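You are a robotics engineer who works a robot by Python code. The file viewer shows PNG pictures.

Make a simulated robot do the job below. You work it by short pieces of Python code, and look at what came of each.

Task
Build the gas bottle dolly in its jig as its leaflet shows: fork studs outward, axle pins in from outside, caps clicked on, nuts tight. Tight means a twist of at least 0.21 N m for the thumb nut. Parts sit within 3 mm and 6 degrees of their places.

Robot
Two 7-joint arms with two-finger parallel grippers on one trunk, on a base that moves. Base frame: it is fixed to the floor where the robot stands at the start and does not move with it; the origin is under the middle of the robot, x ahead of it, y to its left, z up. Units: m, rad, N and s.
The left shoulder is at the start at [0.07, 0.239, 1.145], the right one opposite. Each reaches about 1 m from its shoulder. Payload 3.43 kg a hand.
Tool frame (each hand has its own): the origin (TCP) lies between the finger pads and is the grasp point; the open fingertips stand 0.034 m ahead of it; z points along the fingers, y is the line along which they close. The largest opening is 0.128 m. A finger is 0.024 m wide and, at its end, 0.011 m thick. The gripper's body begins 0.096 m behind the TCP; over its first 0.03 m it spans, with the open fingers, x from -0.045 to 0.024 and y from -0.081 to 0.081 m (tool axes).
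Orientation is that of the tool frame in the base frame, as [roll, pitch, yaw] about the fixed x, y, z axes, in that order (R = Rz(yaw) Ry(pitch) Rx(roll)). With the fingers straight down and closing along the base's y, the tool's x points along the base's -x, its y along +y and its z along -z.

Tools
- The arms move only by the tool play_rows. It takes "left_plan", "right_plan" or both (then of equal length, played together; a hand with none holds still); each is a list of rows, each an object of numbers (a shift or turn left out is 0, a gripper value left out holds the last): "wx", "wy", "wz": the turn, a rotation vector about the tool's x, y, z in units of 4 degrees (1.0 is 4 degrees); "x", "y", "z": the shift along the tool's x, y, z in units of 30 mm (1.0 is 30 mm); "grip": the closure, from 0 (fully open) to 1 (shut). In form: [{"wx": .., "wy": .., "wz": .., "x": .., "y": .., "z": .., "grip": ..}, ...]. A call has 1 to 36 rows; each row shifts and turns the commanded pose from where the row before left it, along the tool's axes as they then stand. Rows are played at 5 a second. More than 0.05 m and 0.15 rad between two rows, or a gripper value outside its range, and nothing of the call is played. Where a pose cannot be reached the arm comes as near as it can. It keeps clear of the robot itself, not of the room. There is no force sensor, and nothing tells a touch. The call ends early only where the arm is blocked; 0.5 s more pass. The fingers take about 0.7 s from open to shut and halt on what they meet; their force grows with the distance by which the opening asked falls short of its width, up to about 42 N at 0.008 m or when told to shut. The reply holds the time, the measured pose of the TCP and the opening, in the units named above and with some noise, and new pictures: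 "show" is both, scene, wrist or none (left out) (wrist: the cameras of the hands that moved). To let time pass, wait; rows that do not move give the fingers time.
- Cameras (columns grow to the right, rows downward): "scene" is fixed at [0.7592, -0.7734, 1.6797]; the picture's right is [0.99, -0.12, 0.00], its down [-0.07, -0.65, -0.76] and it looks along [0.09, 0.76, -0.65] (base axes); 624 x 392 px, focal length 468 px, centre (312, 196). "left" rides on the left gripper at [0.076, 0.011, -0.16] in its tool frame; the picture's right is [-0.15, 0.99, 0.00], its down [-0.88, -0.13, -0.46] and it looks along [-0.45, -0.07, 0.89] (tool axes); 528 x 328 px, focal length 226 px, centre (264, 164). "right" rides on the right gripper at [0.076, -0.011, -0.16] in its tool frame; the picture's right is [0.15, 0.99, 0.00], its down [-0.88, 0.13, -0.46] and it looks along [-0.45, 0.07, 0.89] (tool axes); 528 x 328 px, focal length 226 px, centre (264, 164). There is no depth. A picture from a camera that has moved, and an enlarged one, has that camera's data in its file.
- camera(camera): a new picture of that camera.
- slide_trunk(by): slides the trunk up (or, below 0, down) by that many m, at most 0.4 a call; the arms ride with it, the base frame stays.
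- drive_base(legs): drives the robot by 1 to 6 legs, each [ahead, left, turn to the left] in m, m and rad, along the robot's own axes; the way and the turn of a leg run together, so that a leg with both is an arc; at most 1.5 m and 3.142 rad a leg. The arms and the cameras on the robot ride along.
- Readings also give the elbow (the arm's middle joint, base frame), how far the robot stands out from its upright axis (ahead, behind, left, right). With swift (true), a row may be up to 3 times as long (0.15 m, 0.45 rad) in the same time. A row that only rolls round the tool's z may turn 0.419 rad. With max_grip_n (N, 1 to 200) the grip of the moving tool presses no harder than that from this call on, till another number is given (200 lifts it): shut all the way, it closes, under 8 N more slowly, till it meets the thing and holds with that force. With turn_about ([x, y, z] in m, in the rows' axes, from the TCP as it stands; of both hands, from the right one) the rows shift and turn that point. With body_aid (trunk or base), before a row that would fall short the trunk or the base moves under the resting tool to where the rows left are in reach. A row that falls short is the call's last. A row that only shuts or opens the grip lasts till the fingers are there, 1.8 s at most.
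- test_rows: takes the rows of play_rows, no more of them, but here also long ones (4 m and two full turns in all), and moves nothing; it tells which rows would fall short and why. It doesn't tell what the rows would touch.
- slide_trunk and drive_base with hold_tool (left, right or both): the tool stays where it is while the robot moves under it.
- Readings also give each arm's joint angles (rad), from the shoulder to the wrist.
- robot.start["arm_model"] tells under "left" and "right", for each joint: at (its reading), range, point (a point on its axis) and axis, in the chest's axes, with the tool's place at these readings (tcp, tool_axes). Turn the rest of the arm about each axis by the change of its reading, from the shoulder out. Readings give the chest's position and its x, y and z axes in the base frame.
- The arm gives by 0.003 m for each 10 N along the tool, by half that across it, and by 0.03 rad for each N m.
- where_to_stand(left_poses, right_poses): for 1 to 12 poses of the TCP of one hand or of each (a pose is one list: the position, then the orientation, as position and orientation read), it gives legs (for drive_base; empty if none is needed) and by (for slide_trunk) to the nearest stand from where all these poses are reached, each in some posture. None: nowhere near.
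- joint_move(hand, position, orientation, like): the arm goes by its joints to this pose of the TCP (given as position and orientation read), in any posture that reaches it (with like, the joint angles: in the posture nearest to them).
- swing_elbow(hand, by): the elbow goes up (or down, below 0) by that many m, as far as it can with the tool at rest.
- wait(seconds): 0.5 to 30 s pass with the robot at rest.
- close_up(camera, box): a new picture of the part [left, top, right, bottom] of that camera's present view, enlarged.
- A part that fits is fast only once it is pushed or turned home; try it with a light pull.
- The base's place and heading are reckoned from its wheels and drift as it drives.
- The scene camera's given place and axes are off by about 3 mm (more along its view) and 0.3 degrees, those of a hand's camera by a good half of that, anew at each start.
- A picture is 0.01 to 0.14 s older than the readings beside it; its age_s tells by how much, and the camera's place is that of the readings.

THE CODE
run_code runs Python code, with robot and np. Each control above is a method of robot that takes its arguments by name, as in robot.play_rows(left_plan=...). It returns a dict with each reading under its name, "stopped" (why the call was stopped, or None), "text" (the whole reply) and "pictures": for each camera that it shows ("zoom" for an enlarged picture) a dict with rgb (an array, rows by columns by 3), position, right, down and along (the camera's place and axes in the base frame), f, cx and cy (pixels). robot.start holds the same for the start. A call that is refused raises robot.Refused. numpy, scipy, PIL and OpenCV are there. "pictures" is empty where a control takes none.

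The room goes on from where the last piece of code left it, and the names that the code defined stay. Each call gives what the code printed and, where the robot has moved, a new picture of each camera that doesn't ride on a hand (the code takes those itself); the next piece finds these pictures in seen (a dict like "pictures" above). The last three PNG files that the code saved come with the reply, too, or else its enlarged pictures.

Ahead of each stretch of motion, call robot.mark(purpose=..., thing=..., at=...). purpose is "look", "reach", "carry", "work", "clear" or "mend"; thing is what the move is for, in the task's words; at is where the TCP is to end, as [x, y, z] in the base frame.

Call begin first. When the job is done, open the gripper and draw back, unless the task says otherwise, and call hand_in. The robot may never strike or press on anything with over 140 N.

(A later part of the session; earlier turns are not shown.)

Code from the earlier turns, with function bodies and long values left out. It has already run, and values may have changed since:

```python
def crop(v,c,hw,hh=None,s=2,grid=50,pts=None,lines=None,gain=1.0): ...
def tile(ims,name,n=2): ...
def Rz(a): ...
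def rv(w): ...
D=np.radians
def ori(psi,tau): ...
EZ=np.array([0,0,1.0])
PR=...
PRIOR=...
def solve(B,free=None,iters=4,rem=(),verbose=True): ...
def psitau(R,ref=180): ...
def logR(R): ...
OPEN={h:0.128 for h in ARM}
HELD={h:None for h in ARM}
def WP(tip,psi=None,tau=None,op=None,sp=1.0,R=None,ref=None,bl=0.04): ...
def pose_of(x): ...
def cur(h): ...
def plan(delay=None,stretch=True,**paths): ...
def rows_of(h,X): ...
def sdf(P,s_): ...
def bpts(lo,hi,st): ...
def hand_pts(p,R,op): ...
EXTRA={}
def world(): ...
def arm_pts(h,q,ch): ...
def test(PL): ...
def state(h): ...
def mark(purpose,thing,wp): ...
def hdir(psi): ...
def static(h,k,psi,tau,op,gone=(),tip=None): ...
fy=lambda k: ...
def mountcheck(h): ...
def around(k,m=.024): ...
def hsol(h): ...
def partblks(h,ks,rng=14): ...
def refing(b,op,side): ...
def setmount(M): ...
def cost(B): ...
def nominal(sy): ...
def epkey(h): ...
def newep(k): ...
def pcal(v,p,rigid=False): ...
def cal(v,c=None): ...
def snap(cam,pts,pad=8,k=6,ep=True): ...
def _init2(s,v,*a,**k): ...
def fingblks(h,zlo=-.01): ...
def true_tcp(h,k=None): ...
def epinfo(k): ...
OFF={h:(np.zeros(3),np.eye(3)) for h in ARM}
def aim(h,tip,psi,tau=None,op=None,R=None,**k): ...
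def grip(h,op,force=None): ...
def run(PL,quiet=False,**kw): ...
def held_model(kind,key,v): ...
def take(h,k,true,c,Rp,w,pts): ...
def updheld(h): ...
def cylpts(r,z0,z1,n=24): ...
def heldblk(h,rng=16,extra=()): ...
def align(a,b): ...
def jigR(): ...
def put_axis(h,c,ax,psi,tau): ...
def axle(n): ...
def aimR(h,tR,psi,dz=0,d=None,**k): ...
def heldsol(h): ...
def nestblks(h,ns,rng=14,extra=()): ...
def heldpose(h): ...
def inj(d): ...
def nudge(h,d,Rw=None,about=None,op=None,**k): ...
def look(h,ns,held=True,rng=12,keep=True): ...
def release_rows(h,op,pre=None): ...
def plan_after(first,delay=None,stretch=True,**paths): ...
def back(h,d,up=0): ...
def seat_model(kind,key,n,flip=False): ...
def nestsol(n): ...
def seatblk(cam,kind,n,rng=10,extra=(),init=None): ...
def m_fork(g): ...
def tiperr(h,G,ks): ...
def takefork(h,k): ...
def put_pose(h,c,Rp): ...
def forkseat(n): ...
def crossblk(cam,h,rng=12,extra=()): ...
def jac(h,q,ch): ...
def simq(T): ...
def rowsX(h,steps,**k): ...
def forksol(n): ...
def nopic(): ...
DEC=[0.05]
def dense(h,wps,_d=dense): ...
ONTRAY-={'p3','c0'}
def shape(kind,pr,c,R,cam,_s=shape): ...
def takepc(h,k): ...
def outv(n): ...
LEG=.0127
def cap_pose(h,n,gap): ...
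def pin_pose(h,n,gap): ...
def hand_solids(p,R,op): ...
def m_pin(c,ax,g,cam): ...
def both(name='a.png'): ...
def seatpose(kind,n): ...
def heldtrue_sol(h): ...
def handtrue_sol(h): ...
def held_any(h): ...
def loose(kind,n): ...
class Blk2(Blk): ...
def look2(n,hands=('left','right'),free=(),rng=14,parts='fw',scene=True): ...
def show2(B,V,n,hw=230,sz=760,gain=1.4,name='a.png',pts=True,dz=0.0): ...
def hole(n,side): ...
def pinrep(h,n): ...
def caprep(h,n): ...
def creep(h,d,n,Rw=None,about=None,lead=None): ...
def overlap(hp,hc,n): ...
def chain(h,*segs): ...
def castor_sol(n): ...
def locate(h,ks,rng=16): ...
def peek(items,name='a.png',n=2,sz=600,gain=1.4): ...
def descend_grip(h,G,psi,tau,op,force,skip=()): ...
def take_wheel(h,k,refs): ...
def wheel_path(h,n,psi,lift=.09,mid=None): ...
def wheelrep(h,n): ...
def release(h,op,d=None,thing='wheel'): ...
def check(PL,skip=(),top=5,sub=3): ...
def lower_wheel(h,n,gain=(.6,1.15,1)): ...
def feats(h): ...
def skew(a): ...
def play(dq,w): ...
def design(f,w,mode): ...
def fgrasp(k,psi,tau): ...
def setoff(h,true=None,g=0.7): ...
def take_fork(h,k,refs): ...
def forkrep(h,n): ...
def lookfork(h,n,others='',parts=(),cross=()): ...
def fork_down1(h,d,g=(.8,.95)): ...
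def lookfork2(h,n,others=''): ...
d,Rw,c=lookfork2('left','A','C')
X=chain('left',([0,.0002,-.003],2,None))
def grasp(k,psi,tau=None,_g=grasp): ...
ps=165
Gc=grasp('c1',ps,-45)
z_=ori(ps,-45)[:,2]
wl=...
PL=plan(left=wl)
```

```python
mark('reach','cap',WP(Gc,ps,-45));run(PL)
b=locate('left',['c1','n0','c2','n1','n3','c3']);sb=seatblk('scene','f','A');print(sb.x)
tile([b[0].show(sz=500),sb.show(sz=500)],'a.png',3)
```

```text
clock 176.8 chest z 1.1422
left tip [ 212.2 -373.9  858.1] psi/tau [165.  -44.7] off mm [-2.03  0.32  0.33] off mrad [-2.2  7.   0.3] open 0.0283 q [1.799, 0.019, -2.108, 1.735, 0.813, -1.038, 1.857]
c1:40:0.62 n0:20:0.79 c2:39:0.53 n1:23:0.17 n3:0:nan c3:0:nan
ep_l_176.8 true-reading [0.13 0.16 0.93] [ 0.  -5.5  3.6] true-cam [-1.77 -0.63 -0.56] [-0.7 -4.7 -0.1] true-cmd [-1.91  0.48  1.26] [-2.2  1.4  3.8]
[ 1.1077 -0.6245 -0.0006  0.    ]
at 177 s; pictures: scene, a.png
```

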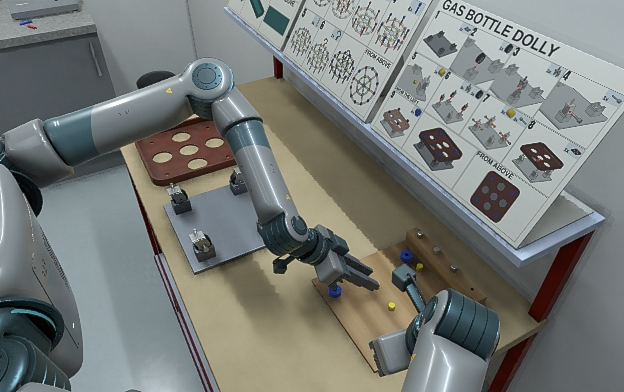

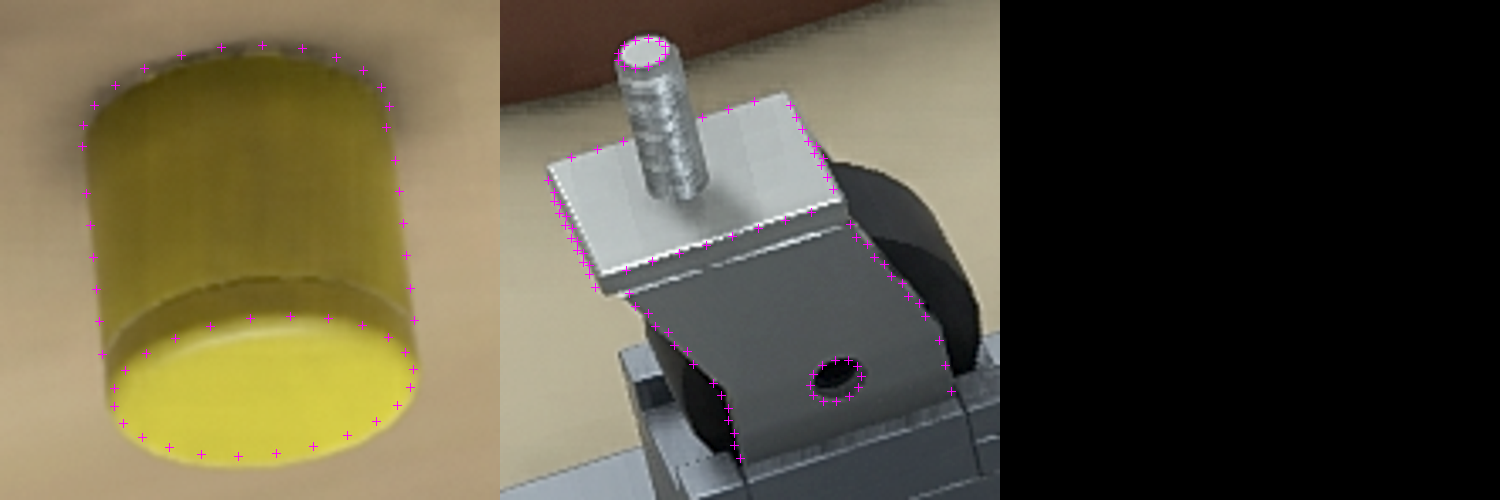

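```python
def take_pc(h,k,refs):
    ONTRAY.discard(k);b=locate(h,refs);takepc(h,k);key='h_'+k
    PRIOR[key]=(PR[key].copy(),np.array([.0005,.0002,.0005,.005,.007 if k[0]=='c' else .015,.005]))
    hb=heldblk(h,8,extra=world()['rack']);solve([hb],free=[key],rem=(3,));updheld(h);return hb
for x in b: x.first(6)
solve(b,free=[epkey('left')],rem=(3,));epinfo(epkey('left'))
descend_grip('left',Gc,ps,-45,.026,36)
hb=take_pc('left','c1',['n0','c2','n1'])
OFF['left']=(np.array([-.001,.0015,0.0012]),rv([-.002,.002,-.001]));OFF['right']=(np.array([-.0016,-.0003,0.0003]),rv([.002,.002,-.002]))
tc=cap_pose('left','D',.016)
Gp=grasp('p2',176,-45);zp=ori(176,-45)[:,2]
wl=[nudge('left',[-.005,0,.03],sp=.5,bl=.015),nudge('left',[-.04,.06,.14],Rz(D(15)),sp=.8,bl=.06),aimR('left',tc,270,.10,d=[.01,.02,0],bl=.05),aimR('left',tc,270,0,sp=.6)]
wr=[aim('right',Gp-zp*.17+[0,-.03,-.02],168,-38,.028,bl=.06),aim('right',Gp-zp*.03,176,-45,.028,sp=.6)]
DEC[0]=.1;PL=plan(left=wl,right=wr,delay={'right':5},stretch=False);check(PL,skip=['tray']);test(PL);tile([hb.show(sz=500)],'a.png',1)
```

```text
ep_l_176.8 [-1.43 -1.76 -1.33 -4.23  0.77  0.81] +- [0.08 0.12 0.1  0.54 0.4  0.31]
l:c1:43:0.68 l:n0:21:0.73 l:c2:40:0.60 l:n1:24:0.16 l:n3:1:4.01 l:c3:0:-1.00
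ep_l_176.8 true-reading [0.1  0.18 0.93] [ 0.2 -5.2  3.7] true-cam [-1.79 -0.61 -0.56] [-0.6 -4.3  0.1] true-cmd [-1.93  0.5   1.26] [-2.   1.8  4. ]
left offset [-1.89  0.65  1.25] [0.5 0.9 2. ]
left rows 15 ikerr 0.0000 margin (0.48, 2, 3) q [ 1.54  0.09 -1.85  1.63  0.7  -1.17  1.58] | tray:0.7@14 c1:6.0@13 table:6.7@14 c2:32.1@11 n0:46.4@9
  between arms 161 mm @4
clock 179.2 chest z 1.1422
left tip [ 231.6 -377.4  837.3] psi/tau [164.9 -44.8] off mm [-3.31  1.99  0.74] off mrad [ 3.8  3.5 -0.5] open 0.0133 q [1.751, 0.003, -2.121, 1.649, 0.794, -1.0, 1.815]
n0:23:0.41 c2:46:0.45 n1:24:0.27
ep_l_179.2 true-reading [ 0.72 -0.52  0.04] [-0.7  2.6 -0. ] true-cam [-1.93 -0.34 -1.24] [-0.4  2.4 -0.4] true-cmd [-2.59  1.47  0.78] [ 3.1  6.1 -0.5]
h_c1 [ 6.55  0.   31.96  0.    0.    0.  ]
h_c1 [ 5.89  0.03 32.11 -0.18  0.91  0.18] +- [0.14 0.06 0.38 4.71 4.9  4.72]
l:h_c1:29:0.47
left rows 81 ikerr 0.0000 margin (0.18, 6, 28) q [ 1.39  1.04 -1.55  1.8   2.12 -0.96  2.08] | table:8.0@0 D:10.5@80 fD:14.5@80 wD:18.2@80 fB:20.6@80
right rows 81 ikerr 0.0000 margin (0.2, 6, 35) q [ 1.49  0.56 -1.58  1.52 -2.36  1.16 -1.93] | p2:21.2@80 rack:23.5@80 shelf:29.3@65 p1:33.8@80 n3:56.6@80
  between arms 132 mm @39
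  test: every row is in reach
at 179 s; pictures: scene, a.png
```

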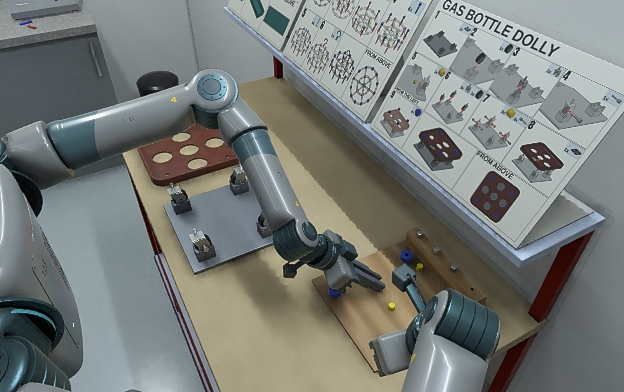

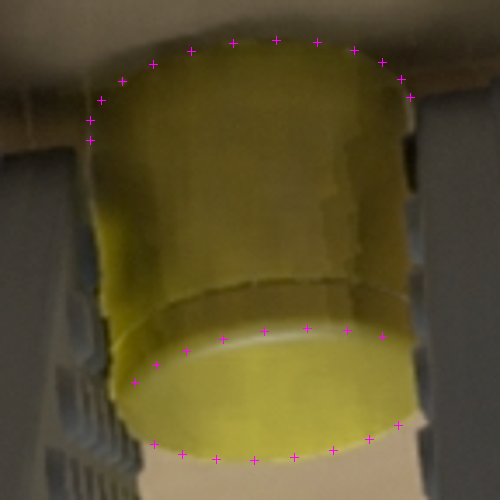

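```python
mark('carry','cap',aimR('left',tc,270));run(PL)
b=locate('right',['p2','p1','p0','c3','n3','n2'])
tile([x.show(sz=300,gain=2) for x in b if len(x.idx)],'a.png',3)
```

```text
clock 185.8 chest z 1.1433
left tip [ 83.5 -60.1 868.2] psi/tau [269.7  45.3] off mm [-1.53  1.04  1.35] off mrad [-1.8  2.4 -0.2] open 0.0133 q [1.559, 1.042, -1.778, 1.824, 2.218, -0.876, 2.025]
right tip [ 367.  -446.9  905.1] psi/tau [176.2 -45.3] off mm [-2.05 -0.34  2.11] off mrad [-0.2 -3.5  1.2] open 0.028 q [1.618, 0.562, -1.773, 1.552, -2.304, 1.079, -1.824]
p2:50:0.99 p1:49:0.92 p0:51:0.69 c3:48:0.40 n3:24:0.43 n2:24:0.34
ep_r_185.8 true-reading [ 0.59 -0.34 -1.73] [ 0.2  3.9 -1.8] true-cam [-1.1   1.63 -0.67] [-0.   1.4  2.1] true-cmd [-1.46 -0.68  0.38] [ 0.   0.5 -0.6]
at 186 s; pictures: scene, a.png
```

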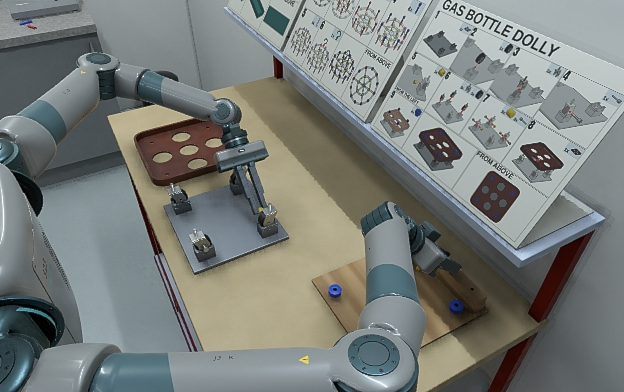

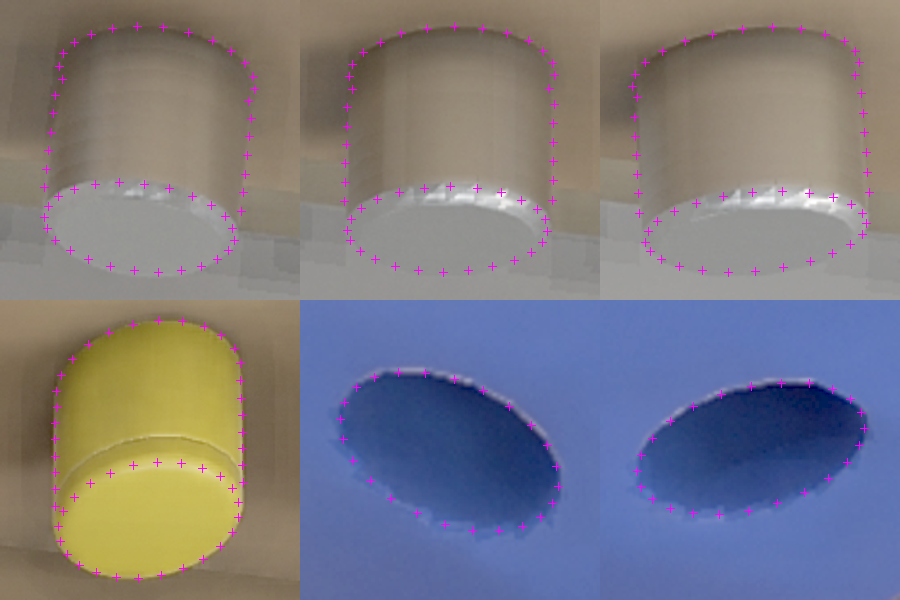

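```python
descend_grip('right',Gp,176,-45,.026,36)
hb=take_pc('right','p2',['p1','p0','c3','n3','n2'])
OFF['right']=(np.array([-.0002,-.001,0.0003]),rv([0,.002,-.001]))
tp=pin_pose('right','D',.0405)
wr=[nudge('right',[0,0,.043],sp=.3,bl=.003),nudge('right',[-.11,0,.043+.05],sp=.8,bl=.06),aimR('right',tp,90,.05,d=[.04,-.09,0],bl=.06),aimR('right',tp,90,0,d=[0,-.025,0],bl=.02),aimR('right',tp,90,0,sp=.4)]
DEC[0]=.06;PL=plan(right=wr);check(PL,skip=['tray','rack']);test(PL);tile([hb.show(sz=500,gain=2)],'a.png',1)
print(np.round((PL['right'][:10,:3]-cur('right')['x'][:3])*1000,1))
```

```text
right offset [-1.5  -0.56  0.35] [ 1.   1.2 -1.3]
right rows 15 ikerr 0.0000 margin (0.53, 5, 7) q [ 1.52  0.52 -1.69  1.42 -2.33  1.05 -1.92] | rack:2.0@14 p2:5.5@14 p1:27.4@14 shelf:33.6@6 tray:45.9@14
  between arms 345 mm @0
clock 188.2 chest z 1.1433
right tip [ 388.7 -449.1  881.7] psi/tau [176.1 -44.9] off mm [-1.45 -1.32  0.01] off mrad [-1.4  2.8  1.2] open 0.0124 q [1.585, 0.525, -1.777, 1.447, -2.3, 1.021, -1.864]
p1:48:0.96 p0:49:0.77 c3:47:0.28 n3:24:0.34 n2:24:0.36
ep_r_188.2 true-reading [0.96 0.22 0.59] [ 0.   0.6 -1. ] true-cam [-0.73  1.18 -0.59] [-0.9  0.8 -0.4] true-cmd [-0.49 -1.1   0.6 ] [-1.4  3.4  0.2]
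h_p2 [13.54  0.   36.22  0.    0.    0.  ]
h_p2 [13.03  0.05 36.01  0.98 -2.01 -0.98] +- [0.14 0.06 0.38 4.44 5.74 4.45]
r:h_p2:41:0.17
right rows 87 ikerr 0.0000 margin (0.23, 6, 34) q [ 1.52  0.5  -1.74  1.81 -1.38  0.63 -0.4 ] | fD:2.5@86 shelf:3.2@48 D:5.1@84 wD:6.2@86 table:15.1@0
  between arms 88 mm @86
  test: every row is in reach
[[   0.     0.     7. ]
 [   0.     0.    20.1]
 [   0.     0.    33.1]
 [  -4.8    0.    45.2]
 [ -29.2    0.    56.3]
 [ -60.8    0.    70.6]
 [ -95.1    3.4   84. ]
 [-120.8   14.4   88.4]
 [-131.    26.4   85.1]
 [-140.5   38.4   81.4]]
at 188 s; pictures: scene, a.png
```

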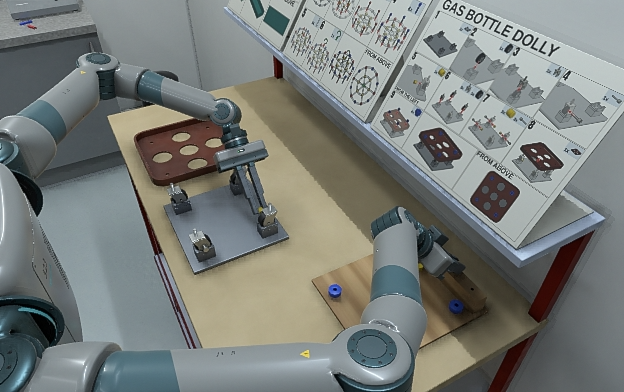

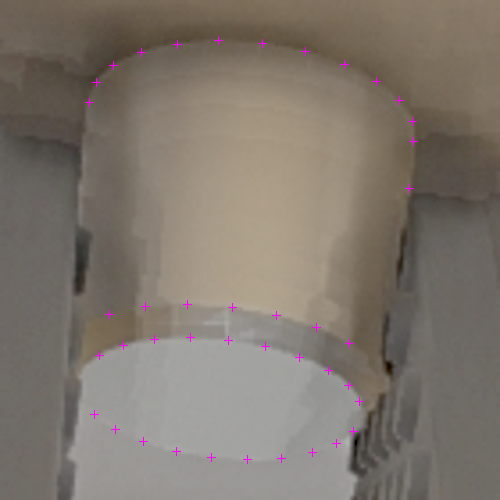

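```python
def lift_rows(h,z=.042): return np.array([np.r_[nudge(h,[0,0,z*f])['x'],OPEN[h]] for f in(.12,.42,.75,.96,1.0)])
c0_=cur('right')['x']
wr=[nudge('right',[-.10,0,.042+.04],sp=.8,bl=.05),WP([.15,-.39,.955],158,-25,bl=.06),aimR('right',tp,90,.04,d=[.01,-.08,0],bl=.06),aimR('right',tp,90,0,d=[0,-.025,0],bl=.02),aimR('right',tp,90,0,sp=.4)]
PL=plan_after({'right':lift_rows('right')},right=wr);check(PL,skip=['tray','rack']);test(PL)
print(np.round((PL['right'][:9,:3]-c0_[:3])*1000,1))
```

```text
right rows 93 ikerr 0.0000 margin (0.21, 6, 38) q [ 1.52  0.5  -1.74  1.81 -1.38  0.63 -0.4 ] | fD:2.5@92 shelf:3.9@14 D:5.1@90 wD:6.2@92 table:14.4@0
  between arms 88 mm @92
  test: every row is in reach
[[  0.    0.    5. ]
 [  0.    0.   17.6]
 [  0.    0.   31.5]
 [  0.    0.   40.3]
 [  0.    0.   42. ]
 [ -6.5   0.   44.6]
 [-26.1   0.   52.4]
 [-56.8   0.   64.7]
 [-91.9   3.3  75.1]]
at 188 s; pictures: scene
```

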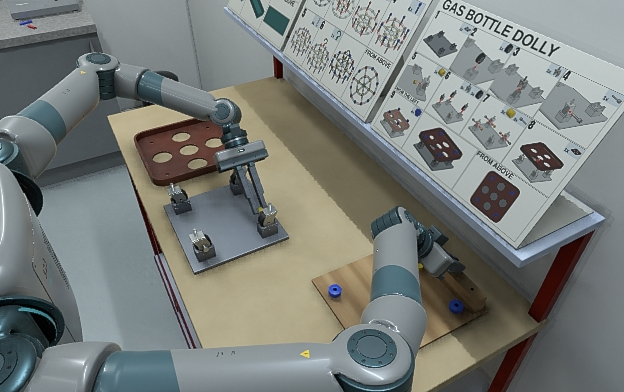

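```python
import inspect, types
g=globals()
out=[]
for k,v in list(g.items()):
    if isinstance(v,types.FunctionType):
        try: out.append(k+str(inspect.signature(v))[:110])
        except Exception as e: out.append(k+'?')
print('; '.join(out))
print({k:(len(v) if hasattr(v,'__len__') else v) for k,v in PL.items()})
```

```text
save(p, name, scale=1); meta(p); zoom(box, cam='scene'); z4(boxes, name, cam='scene'); least_squares(fun, x0, jac='2-point', bounds=(-inf, inf), method='trf', ftol=1e-08, xtol=1e-08, gtol=1e-08, x_scale=None, l; tri(obs); box(lo, hi, R=array([[1., 0., 0.],
       [0., 1., 0.],
       [0., 0., 1.]]), p=array([0., 0., 0.])); mosaic(cam, box=None, k=6); crop(v, c, hw, hh=None, s=2, grid=50, pts=None, lines=None, gain=1.0); tile(ims, name, n=2); sc(a, b); lc(a, b); rc(a, b); Rz(a); Rx(a); Ry(a); rv(w); corr(v, c); add(vn, nest, x0, y0, s, ox, oy, top, bot); unpack(x); res(x); addf(i, x0, y0, ox, oy, d); fpt(k, g); toJ(P); frJ(P); height(v, top, bot, z0); nestA(a, b, z); sA(a, b); hgt(u, v, px); atv(v, px, val, ax); ori(psi, tau); tipJ(P, psi, tau); simulate(h, stand, seq, q=None, verbose=True); tcp_of(r, h); map_coordinates(input, coordinates, output=None, order=3, mode='constant', cval=0.0, prefilter=True); gaussian_filter(input, sigma, order=0, output=None, mode='reflect', cval=0.0, truncate=4.0, *, radius=None, axes=None); inJ(v); cal(v, c=None); rawview(cam); snap(cam, pts, pad=8, k=6, ep=True); fimg(v); profiles(v, P, T, rng, step=0.5, Vc=None); match(v, P, T, rng, Vc=None, thr=0.006); coarse(v, P, T, rng, Vc=None); seg(a, b, n=6, m=0.12); cat(L); circ(c, ax, r, n=36); cyl(c, ax, r, h); occluded(cam, P, solids, eps=0.00015); nest_model(g=None); place(M, R, p); merge(Ms); nestpos(n, j=None); nb(n); shifted(Vc, d); fit_view(v, M, rng=20, extra=(),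 dof=6); sil(c, ax, r, h, cam, n=6); m_wheel(c, ax, g, cam); m_cyl(c, ax, r, h, cam, bev=0.0006); m_fork(g); nestg(p); model(name); pcal(v, p, rigid=False); solve(B, free=None, iters=4, rem=(), verbose=True); others(v, name, names); tcp_from_view(v); m_finger(v, opening, side, zlo=-0.01); meas(h, r=None); chest(r=None); psitau(R, ref=180); logR(R); WP(tip, psi=None, tau=None, op=None, sp=1.0, R=None, ref=None, bl=0.04); pose_of(x); cur(h); dense(h, wps, _d=<function dense at 0x7f8989c6f7e0>); plan(delay=None, stretch=True, **paths); rows_of(h, X); sdf(P, s_); bpts(lo, hi, st); hand_pts(p, R, op); hand_solids(p, R, op); world(); arm_pts(h, q, ch); check(PL, skip=(), top=5, sub=3); test(PL); state(h); run(PL, quiet=False, **kw); mark(purpose, thing, wp); hdir(psi); grasp(k, psi, tau=None, _g=<function grasp at 0x7f898170bce0>); static(h, k, psi, tau, op, gone=(), tip=None); fy(k); mountcheck(h); around(k, m=0.024); hsol(h); partblks(h, ks, rng=14); fingblks(h, zlo=-0.01); nominal(sy); refing(b, op, side); setmount(M); cost(B); epkey(h); newep(k); _snap(cam, pts, pad=8, k=6); _init(s, v, name, mdl=None, extra=(), sig=0.4); _init2(s, v, *a, **k); true_tcp(h, k=None); epinfo(k); setoff(h, true=None, g=0.7); aim(h, tip, psi, tau=None, op=None, R=None, **k); grip(h, op, force=None); _run(PL, quiet=False, **kw); held_model(kind, key, v); shape(kind, pr, c, R, cam, _s=<function shape at 0x7f89816bf240>); take(h, k, true, c, Rp, w, pts); updheld(h); cylpts(r, z0, z1, n=24); heldblk(h, rng=16, extra=()); align(a, b); jigR(); put_axis(h, c, ax, psi, tau); axle(n); aimR(h, tR, psi, dz=0, d=None, **k); heldsol(h); nestblks(h, ns, rng=14, extra=()); heldpose(h); inj(d); nudge(h, d, Rw=None, about=None, op=None, **k); look(h, ns, held=True, rng=12, keep=True); release_rows(h, op, pre=None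); plan_after(first, delay=None, stretch=True, **paths); back(h, d, up=0); seat_model(kind, key, n, flip=False); nestsol(n); seatblk(cam, kind, n, rng=10, extra=(), init=None); _mf(g); tiperr(h, G, ks); takefork(h, k); put_pose(h, c, Rp); forkseat(n); crossblk(cam, h, rng=12, extra=()); jac(h, q, ch); simq(T); rowsX(h, steps, **k); forksol(n); nopic(); m_pin(c, ax, g, cam); takepc(h, k); outv(n); cap_pose(h, n, gap); pin_pose(h, n, gap); both(name='a.png'); seatpose(kind, n); heldtrue_sol(h); handtrue_sol(h); held_any(h); loose(kind, n); look2(n, hands=('left', 'right'), free=(), rng=14, parts='fw', scene=True); show2(B, V, n, hw=230, sz=760, gain=1.4, name='a.png', pts=True, dz=0.0); hole(n, side); pinrep(h, n); caprep(h, n); creep(h, d, n, Rw=None, about=None, lead=None); overlap(hp, hc, n); chain(h, *segs); castor_sol(n); locate(h, ks, rng=16); peek(items, name='a.png', n=2, sz=600, gain=1.4); descend_grip(h, G, psi, tau, op, force, skip=()); take_wheel(h, k, refs); wheel_path(h, n, psi, lift=0.09, mid=None); wheelrep(h, n); lower_wheel(h, n, gain=(0.6, 1.15, 1)); release(h, op, d=None, thing='wheel'); _check(PL, skip=(), top=5, q0=None); feats(h); skew(a); play(dq, w); design(f, w, mode); fgrasp(k, psi, tau); take_fork(h, k, refs); forkrep(h, n); lookfork(h, n, others='', parts=(), cross=()); fork_down1(h, d, g=(0.8, 0.95)); lookfork2(h, n, others=''); take_pc(h, k, refs); lift_rows(h, z=0.042)
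{'right': 31}
at 188 s; pictures: none, as the robot has not moved
```

```python
tp=pin_pose('right','D',.0405)
mark('carry','axle pin',aimR('right',tp,90)); run(PL)
B,V=look2('D'); pinrep('right','D'); caprep('left','D'); show2(B,V,'D')
```

```text
clock 194.8 chest z 1.1424
right tip [  84.  -160.4  866. ] psi/tau [89.6 45.1] off mm [0.41 0.42 0.63] off mrad [-1.4  0.9 -3.7] open 0.0124 q [1.306, 0.506, -1.431, 1.838, -1.559, 0.88, -0.339]
h_c1 [ 6.05 -0.05 31.78 -0.13 -0.18  0.13]
ep_l_194.8 true-reading [1.58 0.67 0.29] [-1.7 -0.3 -1.4] true-cam [0.72 1.09 0.74] [-1.  -0.7 -1.6] true-cmd [-0.14  2.33  1.64] [-3.4  2.1 -1.6]
h_p2 [13.03  0.01 36.04  0.92 -1.02 -0.92]
ep_r_194.8 true-reading [-0.06 -1.06  0.43] [2.4 0.6 0.7] true-cam [ 0.2  -0.2  -0.87] [-1.5 -1.   0.3] true-cmd [ 0.35 -0.64  1.06] [ 0.9  1.5 -2.9]
fD [-0.33  0.18  0.33  3.29  0.4   0.71]
wD [-0.91 -0.01  0.09  3.57  0.01 16.3 ]
l-nei:63:0.47 l-f:84:1.01 r-nei:68:0.48 r-f:82:0.79 l-n:50:0.50 l-w:35:0.69 l-hleft:29:0.18 l-hright:49:0.86 r-n:61:0.47 r-w:31:0.42 r-hleft:12:0.08 r-hright:86:0.37 s-hleft:22:0.47 s-hright:40:0.27
pin tip - hole [ 0.9  -3.54  0.57] head - hole [  0.83 -40.21   0.5 ] axis err [-2.73 -0.    1.36] wheel - fork [-0.59 -0.14 -0.2 ]
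cap mouth - inner hole [ 1.26 16.8   0.47] axis err [ 1.25  0.01 -3.64]
at 195 s; pictures: scene, a.png
```

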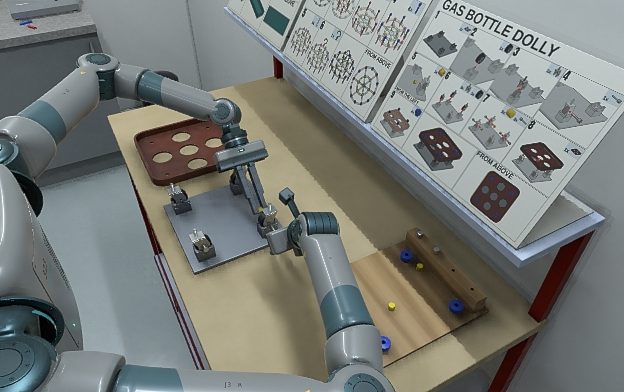

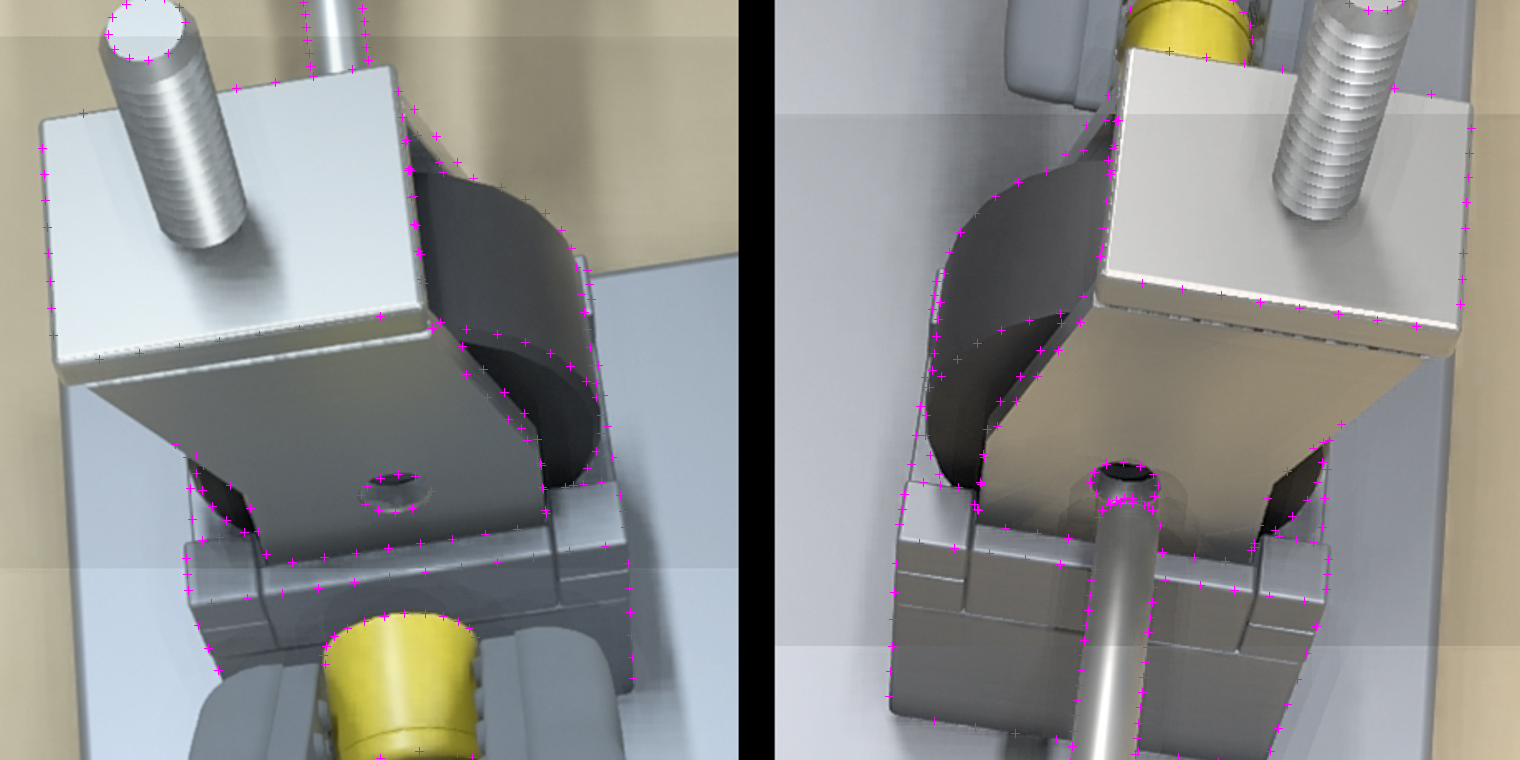

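```python
key='h_p2';PRIOR[key]=(PR[key].copy(),np.array([.00015,.0001,.00015,.002,.002,.002]))
Rj=jigR()
d=Rj@np.array([-.00075,.0105,-.00045]);lead=Rj@np.array([-.00075,0,-.00045])
X=creep('right',d,9,lead=lead)
mark('work','axle pin',dict(x=X[-1,:8]));run({'right':X})
B,V=look2('D'); pinrep('right','D'); caprep('left','D'); show2(B,V,'D')
```

```text
clock 197.0 chest z 1.1424
right tip [  82.  -151.7  864.9] psi/tau [89.7 45.1] off mm [-0.88 -1.36 -0.02] off mrad [-1.4  0.9 -1.7] open 0.0124 q [1.306, 0.485, -1.433, 1.831, -1.573, 0.878, -0.323]
h_c1 [ 6.04 -0.08 31.77  1.05  0.35 -1.04]
ep_l_197.0 true-reading [1.52 0.72 0.33] [-1.4 -0.4 -1.4] true-cam [0.69 2.4  0.38] [ 0.5 -0.7 -1.8] true-cmd [-0.19  2.37  1.58] [-3.2  2.  -1.6]
h_p2 [13.04  0.   36.04  1.26 -0.83 -1.26]
ep_r_197.0 true-reading [ 1.12 -0.4   1.18] [ 2.3 -0.3 -1.2] true-cam [1.02 0.41 0.52] [ 2.7 -0.6  0.9] true-cmd [ 0.24 -1.76  1.16] [ 0.9  0.6 -2.9]
fD [-0.38  0.58  0.36  3.85 -0.   -2.85]
wD [-0.87 -0.01  0.26  0.91  0.   18.68]
l-nei:64:0.46 l-f:86:0.99 r-nei:68:0.56 r-f:81:0.78 l-n:52:0.56 l-w:32:0.57 l-hleft:29:0.22 l-hright:37:0.77 r-n:58:0.56 r-w:32:0.43 r-hleft:12:0.16 r-hright:76:0.28 s-hleft:22:0.55 s-hright:22:0.48
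pin tip - hole [0.11 5.44 0.22] head - hole [  0.06 -31.23   0.14] axis err [ 1.38 -0.01  1.74] wheel - fork [-0.49 -0.54 -0.06]
cap mouth - inner hole [ 1.26 16.45  0.38] axis err [-3.97  0.01 -4.44]
at 197 s; pictures: scene, a.png
```

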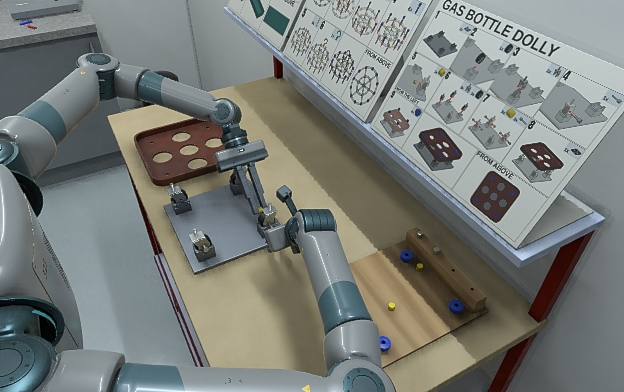

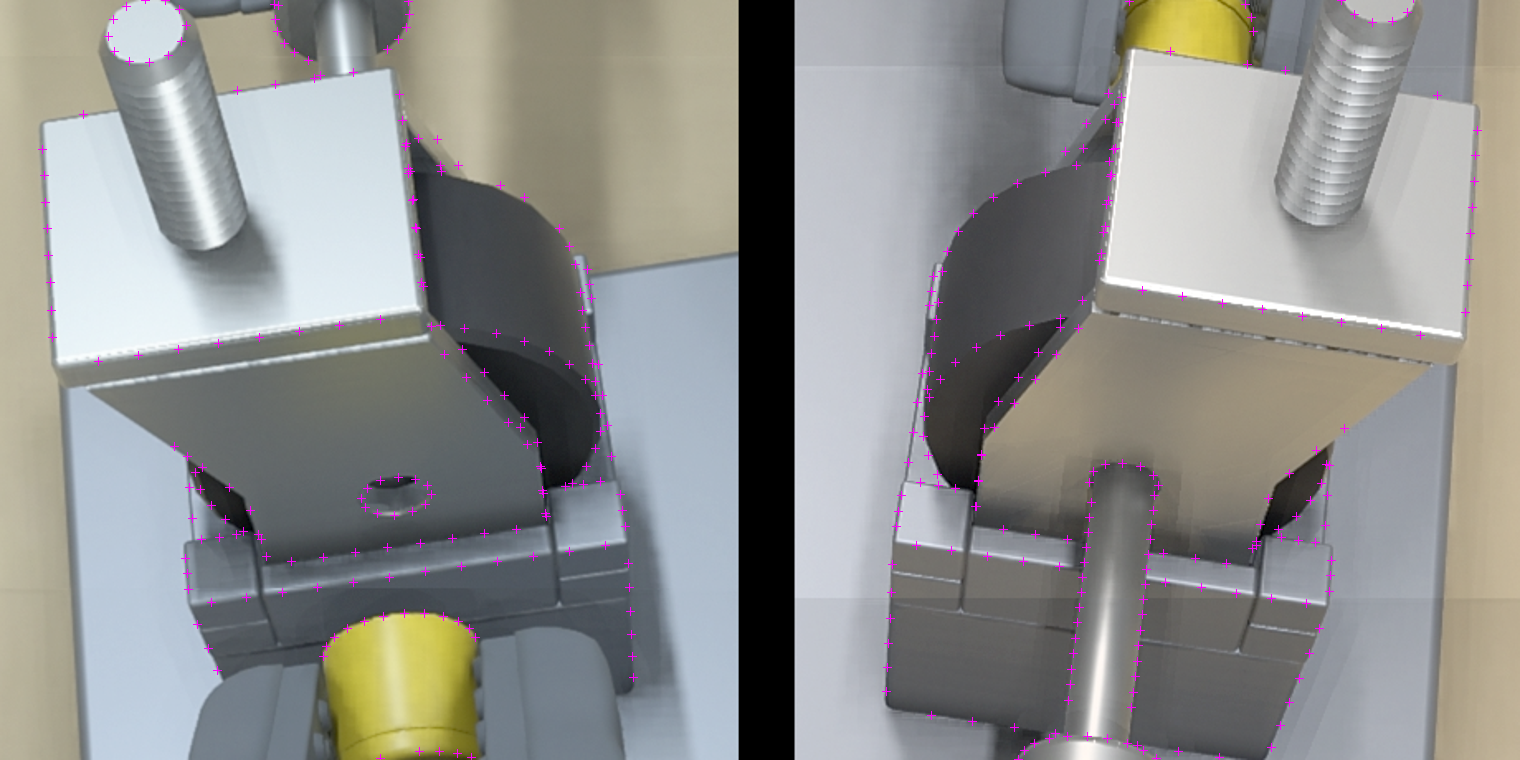

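```python
Xr=creep('right',Rj@np.array([-.0001,.0302,-.0001]),10)
Xl=creep('left',Rj@np.array([-.0009,-.0038,-.0002]),10,lead=Rj@np.array([-.0009,0,-.0002]))
mark('work','axle pin',dict(x=Xr[-1,:8]));run({'right':Xr,'left':Xl})
B,V=look2('D'); overlap('right','left','D'); show2(B,V,'D')
```

```text
clock 199.7 chest z 1.1424
right tip [  83.1 -122.6  867.1] psi/tau [89.7 45.1] off mm [ 0.13 -2.42  2.28] off mrad [-1.4  0.9 -1.7] open 0.0124 q [1.309, 0.419, -1.44, 1.794, -1.602, 0.876, -0.286]
left tip [ 82.3 -63.9 868.4] psi/tau [269.5  45.3] off mm [-1.84  1.1   1.75] off mrad [-1.8  3.1 -2.9] open 0.0133 q [1.56, 1.038, -1.78, 1.833, 2.211, -0.869, 2.037]
h_c1 [ 6.03 -0.02 31.71  0.53  5.09 -0.52]
ep_l_199.7 true-reading [ 0.88  0.8  -0.12] [-0.6 -1.3  1.2] true-cam [ 0.56  0.05 -1.18] [ 1.4 -1.5 -0.2] true-cmd [-0.96  1.9   1.64] [-2.4  1.8 -1.8]
h_p2 [12.97 -0.03 36.19  1.26 -1.86 -1.25]
ep_r_199.7 true-reading [ 0.68  0.55 -1.83] [ 0.5  1.1 -0. ] true-cam [ 0.54 -1.04  0.1 ] [ 0.4 -0.7  1.6] true-cmd [ 0.81 -1.88  0.45] [-0.9  2.  -1.7]
fD [-0.51  0.52  0.36  0.18  2.68 -3.98]
wD [-0.54 -0.31  0.2   0.25 -0.   19.54]
l-nei:64:0.34 l-f:77:0.70 r-nei:66:0.51 r-f:76:0.47 l-n:45:0.49 l-w:30:0.66 l-hleft:33:0.28 l-hright:9:0.17 r-n:29:0.34 r-w:31:0.37 r-hleft:13:0.20 r-hright:45:0.20 s-hleft:17:0.81
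pin tip - hole [ 0.62 35.62 -0.93] head - hole [ 0.61 -1.06 -0.9 ] axis err [ 3.66 -0.01  0.97] wheel - fork [-0.07 -0.83 -0.12]
cap mouth - inner hole [-0.4  12.23  0.33] axis err [-4.21 -0.   -4.75]
OVERLAP -2.09
at 200 s; pictures: scene, a.png
```

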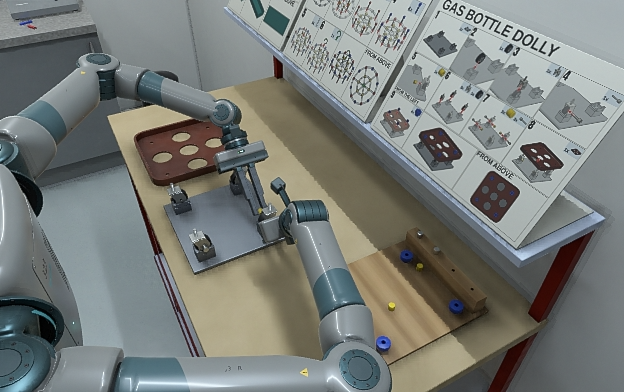

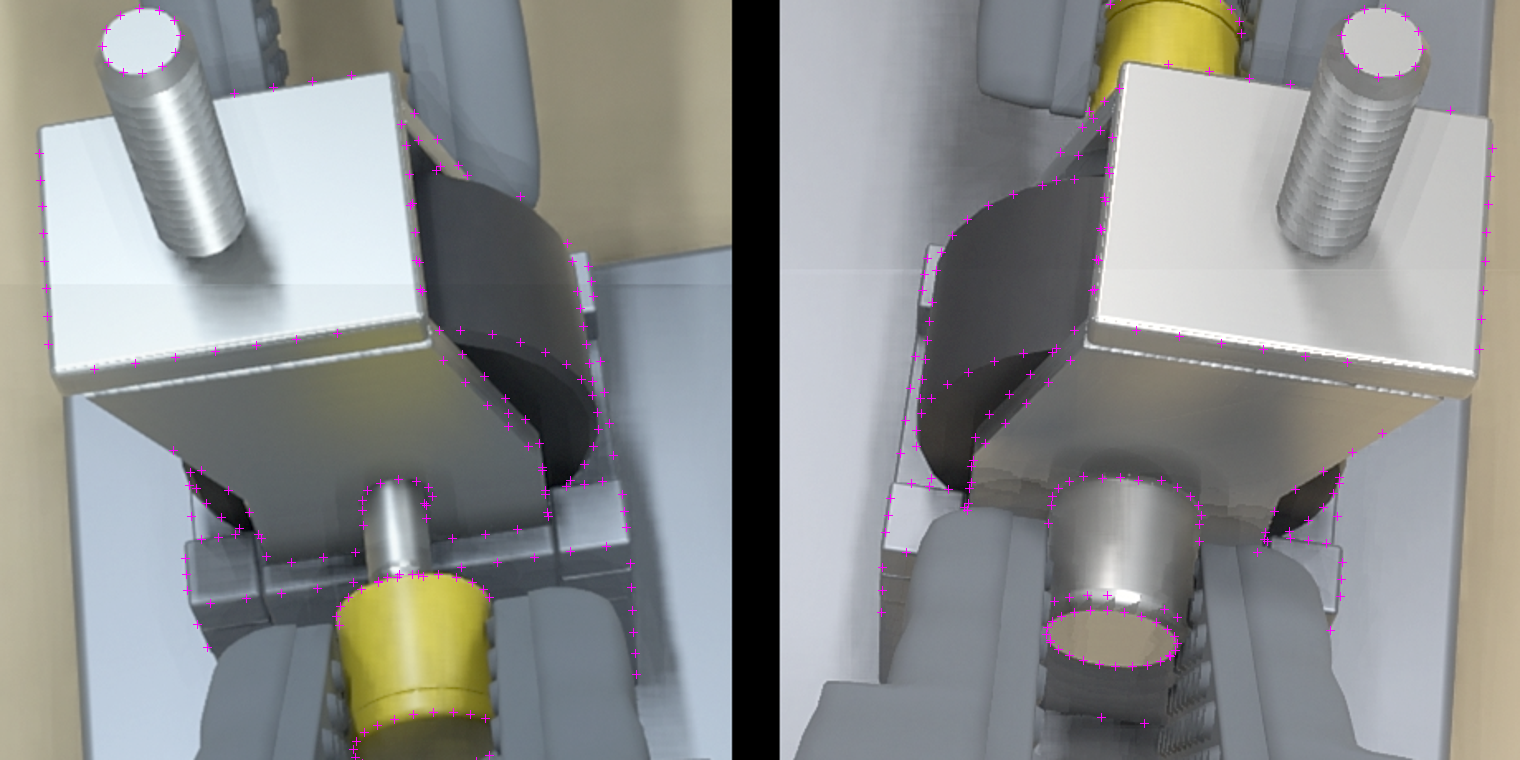

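```python
Vc=pcal(V['left'],PR);ho,y=hole('D',-1);c,R=heldpose('left');m=c-R[:,2]*PR['cap'][1]/2
Q=[]
for s in np.linspace(0,.009,5):
    for sg in(-1,1): Q.append(ho-y*s+Rj[:,0]*sg*.00297)
for s in np.linspace(0,.012,4):
    for sg in(-1,1): Q.append(m+R[:,2]*s+Rj[:,0]*sg*.0071)
tile([crop(Vc,ho-y*.008,110,s=3.5,grid=0,pts=list(Vc.proj(np.array(Q))),gain=1.4)],'a.png',1)
print(PR['cap'],PR['pin'],LEG)
```

```text
[0.0071 0.0137] [0.0069 0.013  0.003  0.0367 0.001 ] 0.0127
at 200 s; pictures: a.png
```

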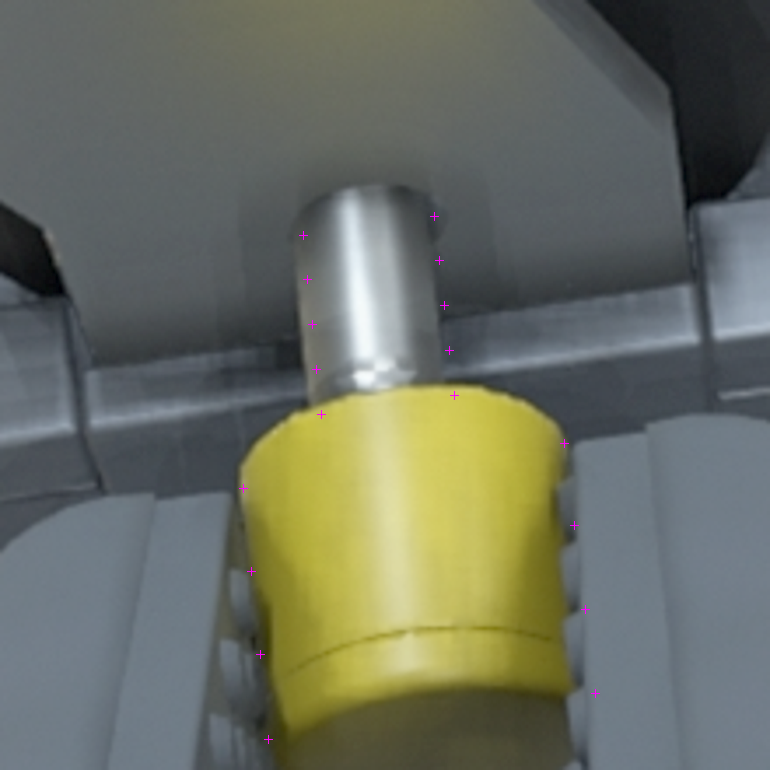

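```python
Xl=chain('left',([.00065,-.0115,-.00055],8,[.00065,0,-.00055]),([0,-.0040,-.0005],3,None))
Xr=chain('right',([-.0002,.0006,.0003],8,None),([0,.0040,-.0006],3,None))
mark('work','cap',dict(x=Xl[-1,:8]));run({'right':Xr,'left':Xl})
B,V=look2('D'); overlap('right','left','D'); show2(B,V,'D')
```

```text
clock 202.2 chest z 1.1424
right tip [  83.3 -120.8  866.5] psi/tau [89.8 44.9] off mm [ 0.52 -5.3   1.98] off mrad [-5.4  2.4 -0.1] open 0.0124 q [1.311, 0.414, -1.44, 1.792, -1.604, 0.88, -0.281]
left tip [ 83.3 -73.7 867.6] psi/tau [269.8  45. ] off mm [-1.34  6.79  2.08] off mrad [3.2 1.6 1.6] open 0.0133 q [1.564, 1.019, -1.784, 1.845, 2.189, -0.85, 2.075]
h_c1 [ 5.97 -0.01 31.51  0.46  1.76 -0.45]
ep_l_202.2 true-reading [ 0.2  -0.65 -0.21] [-1.5  0.2 -1.2] true-cam [ 1.39  0.38 -0.63] [-1.1 -1.9 -0.2] true-cmd [-1.14  6.14  1.87] [1.7 1.8 0.4]
h_p2 [12.9   0.   35.97  1.03 -1.08 -1.03]
ep_r_202.2 true-reading [ 0.02 -0.05 -0.91] [ 2.2 -1.8 -2.8] true-cam [ 0.63 -1.23  0.14] [ 0.8 -1.5 -1.5] true-cmd [ 0.54 -5.35  1.08] [-3.2  0.7 -2.9]
fD [-0.64  0.66  0.1   0.36  1.12  0.52]
wD [-0.85 -0.23  0.21  4.99  0.02 17.99]
l-nei:66:0.30 l-f:62:0.64 r-nei:66:0.48 r-f:70:0.88 l-n:26:0.47 l-w:30:0.49 l-hleft:31:0.23 r-n:29:0.14 r-w:32:0.33 r-hright:43:0.25
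pin tip - hole [ 0.36 36.42 -0.32] head - hole [ 0.29 -0.26 -0.23] axis err [-2.35  0.    2.66] wheel - fork [-0.23 -0.88  0.14]
cap mouth - inner hole [ 0.27  1.   -0.19] axis err [-1.77 -0.01  2.52]
OVERLAP 9.94
at 202 s; pictures: scene, a.png
```

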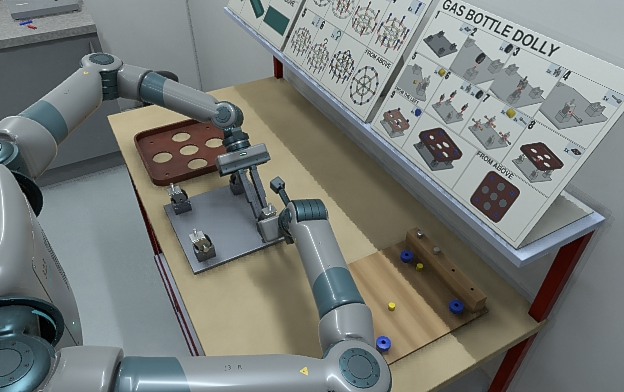

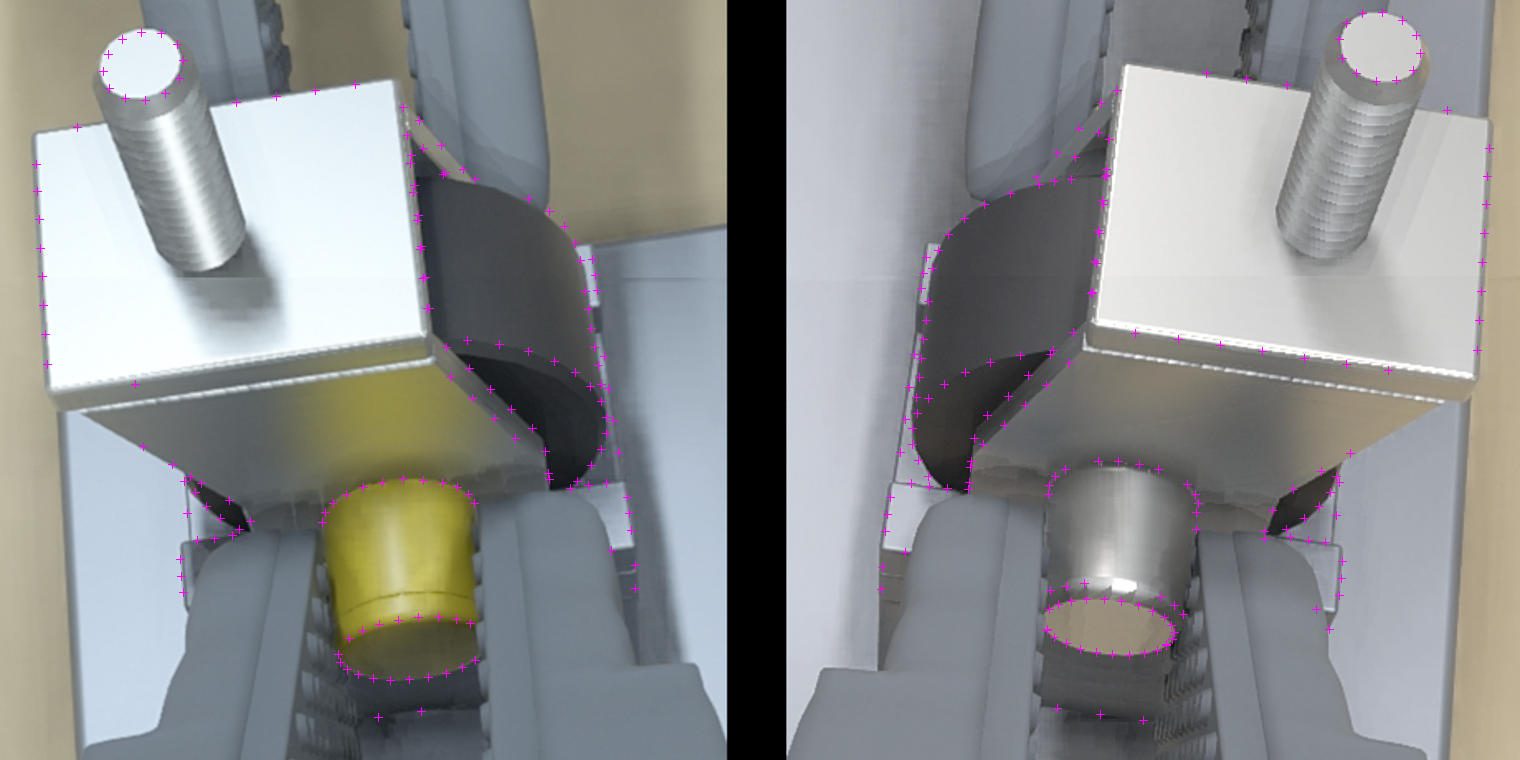

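```python
Xl=chain('left',([0,.0052,.0004],3,None));Xr=chain('right',([0,-.0054,.0005],3,None))
mark('work','cap',dict(x=Xl[-1,:8]));run({'right':Xr,'left':Xl})
B,V=look2('D'); overlap('right','left','D'); show2(B,V,'D')
```

```text
clock 203.1 chest z 1.1424
right tip [  82.7 -120.2  865.4] psi/tau [89.6 45.2] off mm [-0.11  0.74  0.4 ] off mrad [-0.4  0.9 -2.7] open 0.0124 q [1.309, 0.417, -1.44, 1.798, -1.607, 0.874, -0.278]
left tip [ 83.  -74.  867.7] psi/tau [269.7  45.3] off mm [-1.74  1.3   1.7 ] off mrad [-1.8  0.2  1. ] open 0.0133 q [1.559, 1.021, -1.778, 1.845, 2.194, -0.852, 2.065]
h_c1 [ 5.98 -0.   31.43  0.76  3.94 -0.75]
ep_l_203.1 true-reading [ 0.04 -0.52 -0.07] [-0.4  0.6 -2.7] true-cam [ 0.86 -0.51  0.73] [ 0.8 -1.5 -0.4] true-cmd [-1.7   0.78  1.63] [-2.2  0.7 -1.6]
h_p2 [12.79  0.04 35.91  1.29 -0.91 -1.29]
ep_r_203.1 true-reading [ 0.08 -0.68  0.12] [ 1.1 -0.6 -0.9] true-cam [ 0.4  -0.42  0.55] [ 0.7 -1.5  1.1] true-cmd [-0.04  0.06  0.53] [ 0.7  0.3 -3.5]
fD [ -0.63   0.26  -0.05 -10.71  -4.28   2.01]
wD [-1.   -0.19  0.22  7.22  0.03 17.17]
l-nei:63:0.32 l-f:52:0.39 r-nei:66:0.54 r-f:70:0.53 l-n:27:0.33 l-w:32:0.45 l-hleft:32:0.34 r-n:31:0.21 r-w:32:0.40 r-hright:43:0.28
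pin tip - hole [-0.16 36.51 -0.2 ] head - hole [-0.23 -0.16 -0.26] axis err [ -4.06  -0.06 -12.52] wheel - fork [-0.31 -0.61  0.32]
cap mouth - inner hole [-0.21  1.15  0.38] axis err [1.29 0.05 7.47]
OVERLAP 9.89
at 203 s; pictures: scene, a.png
```

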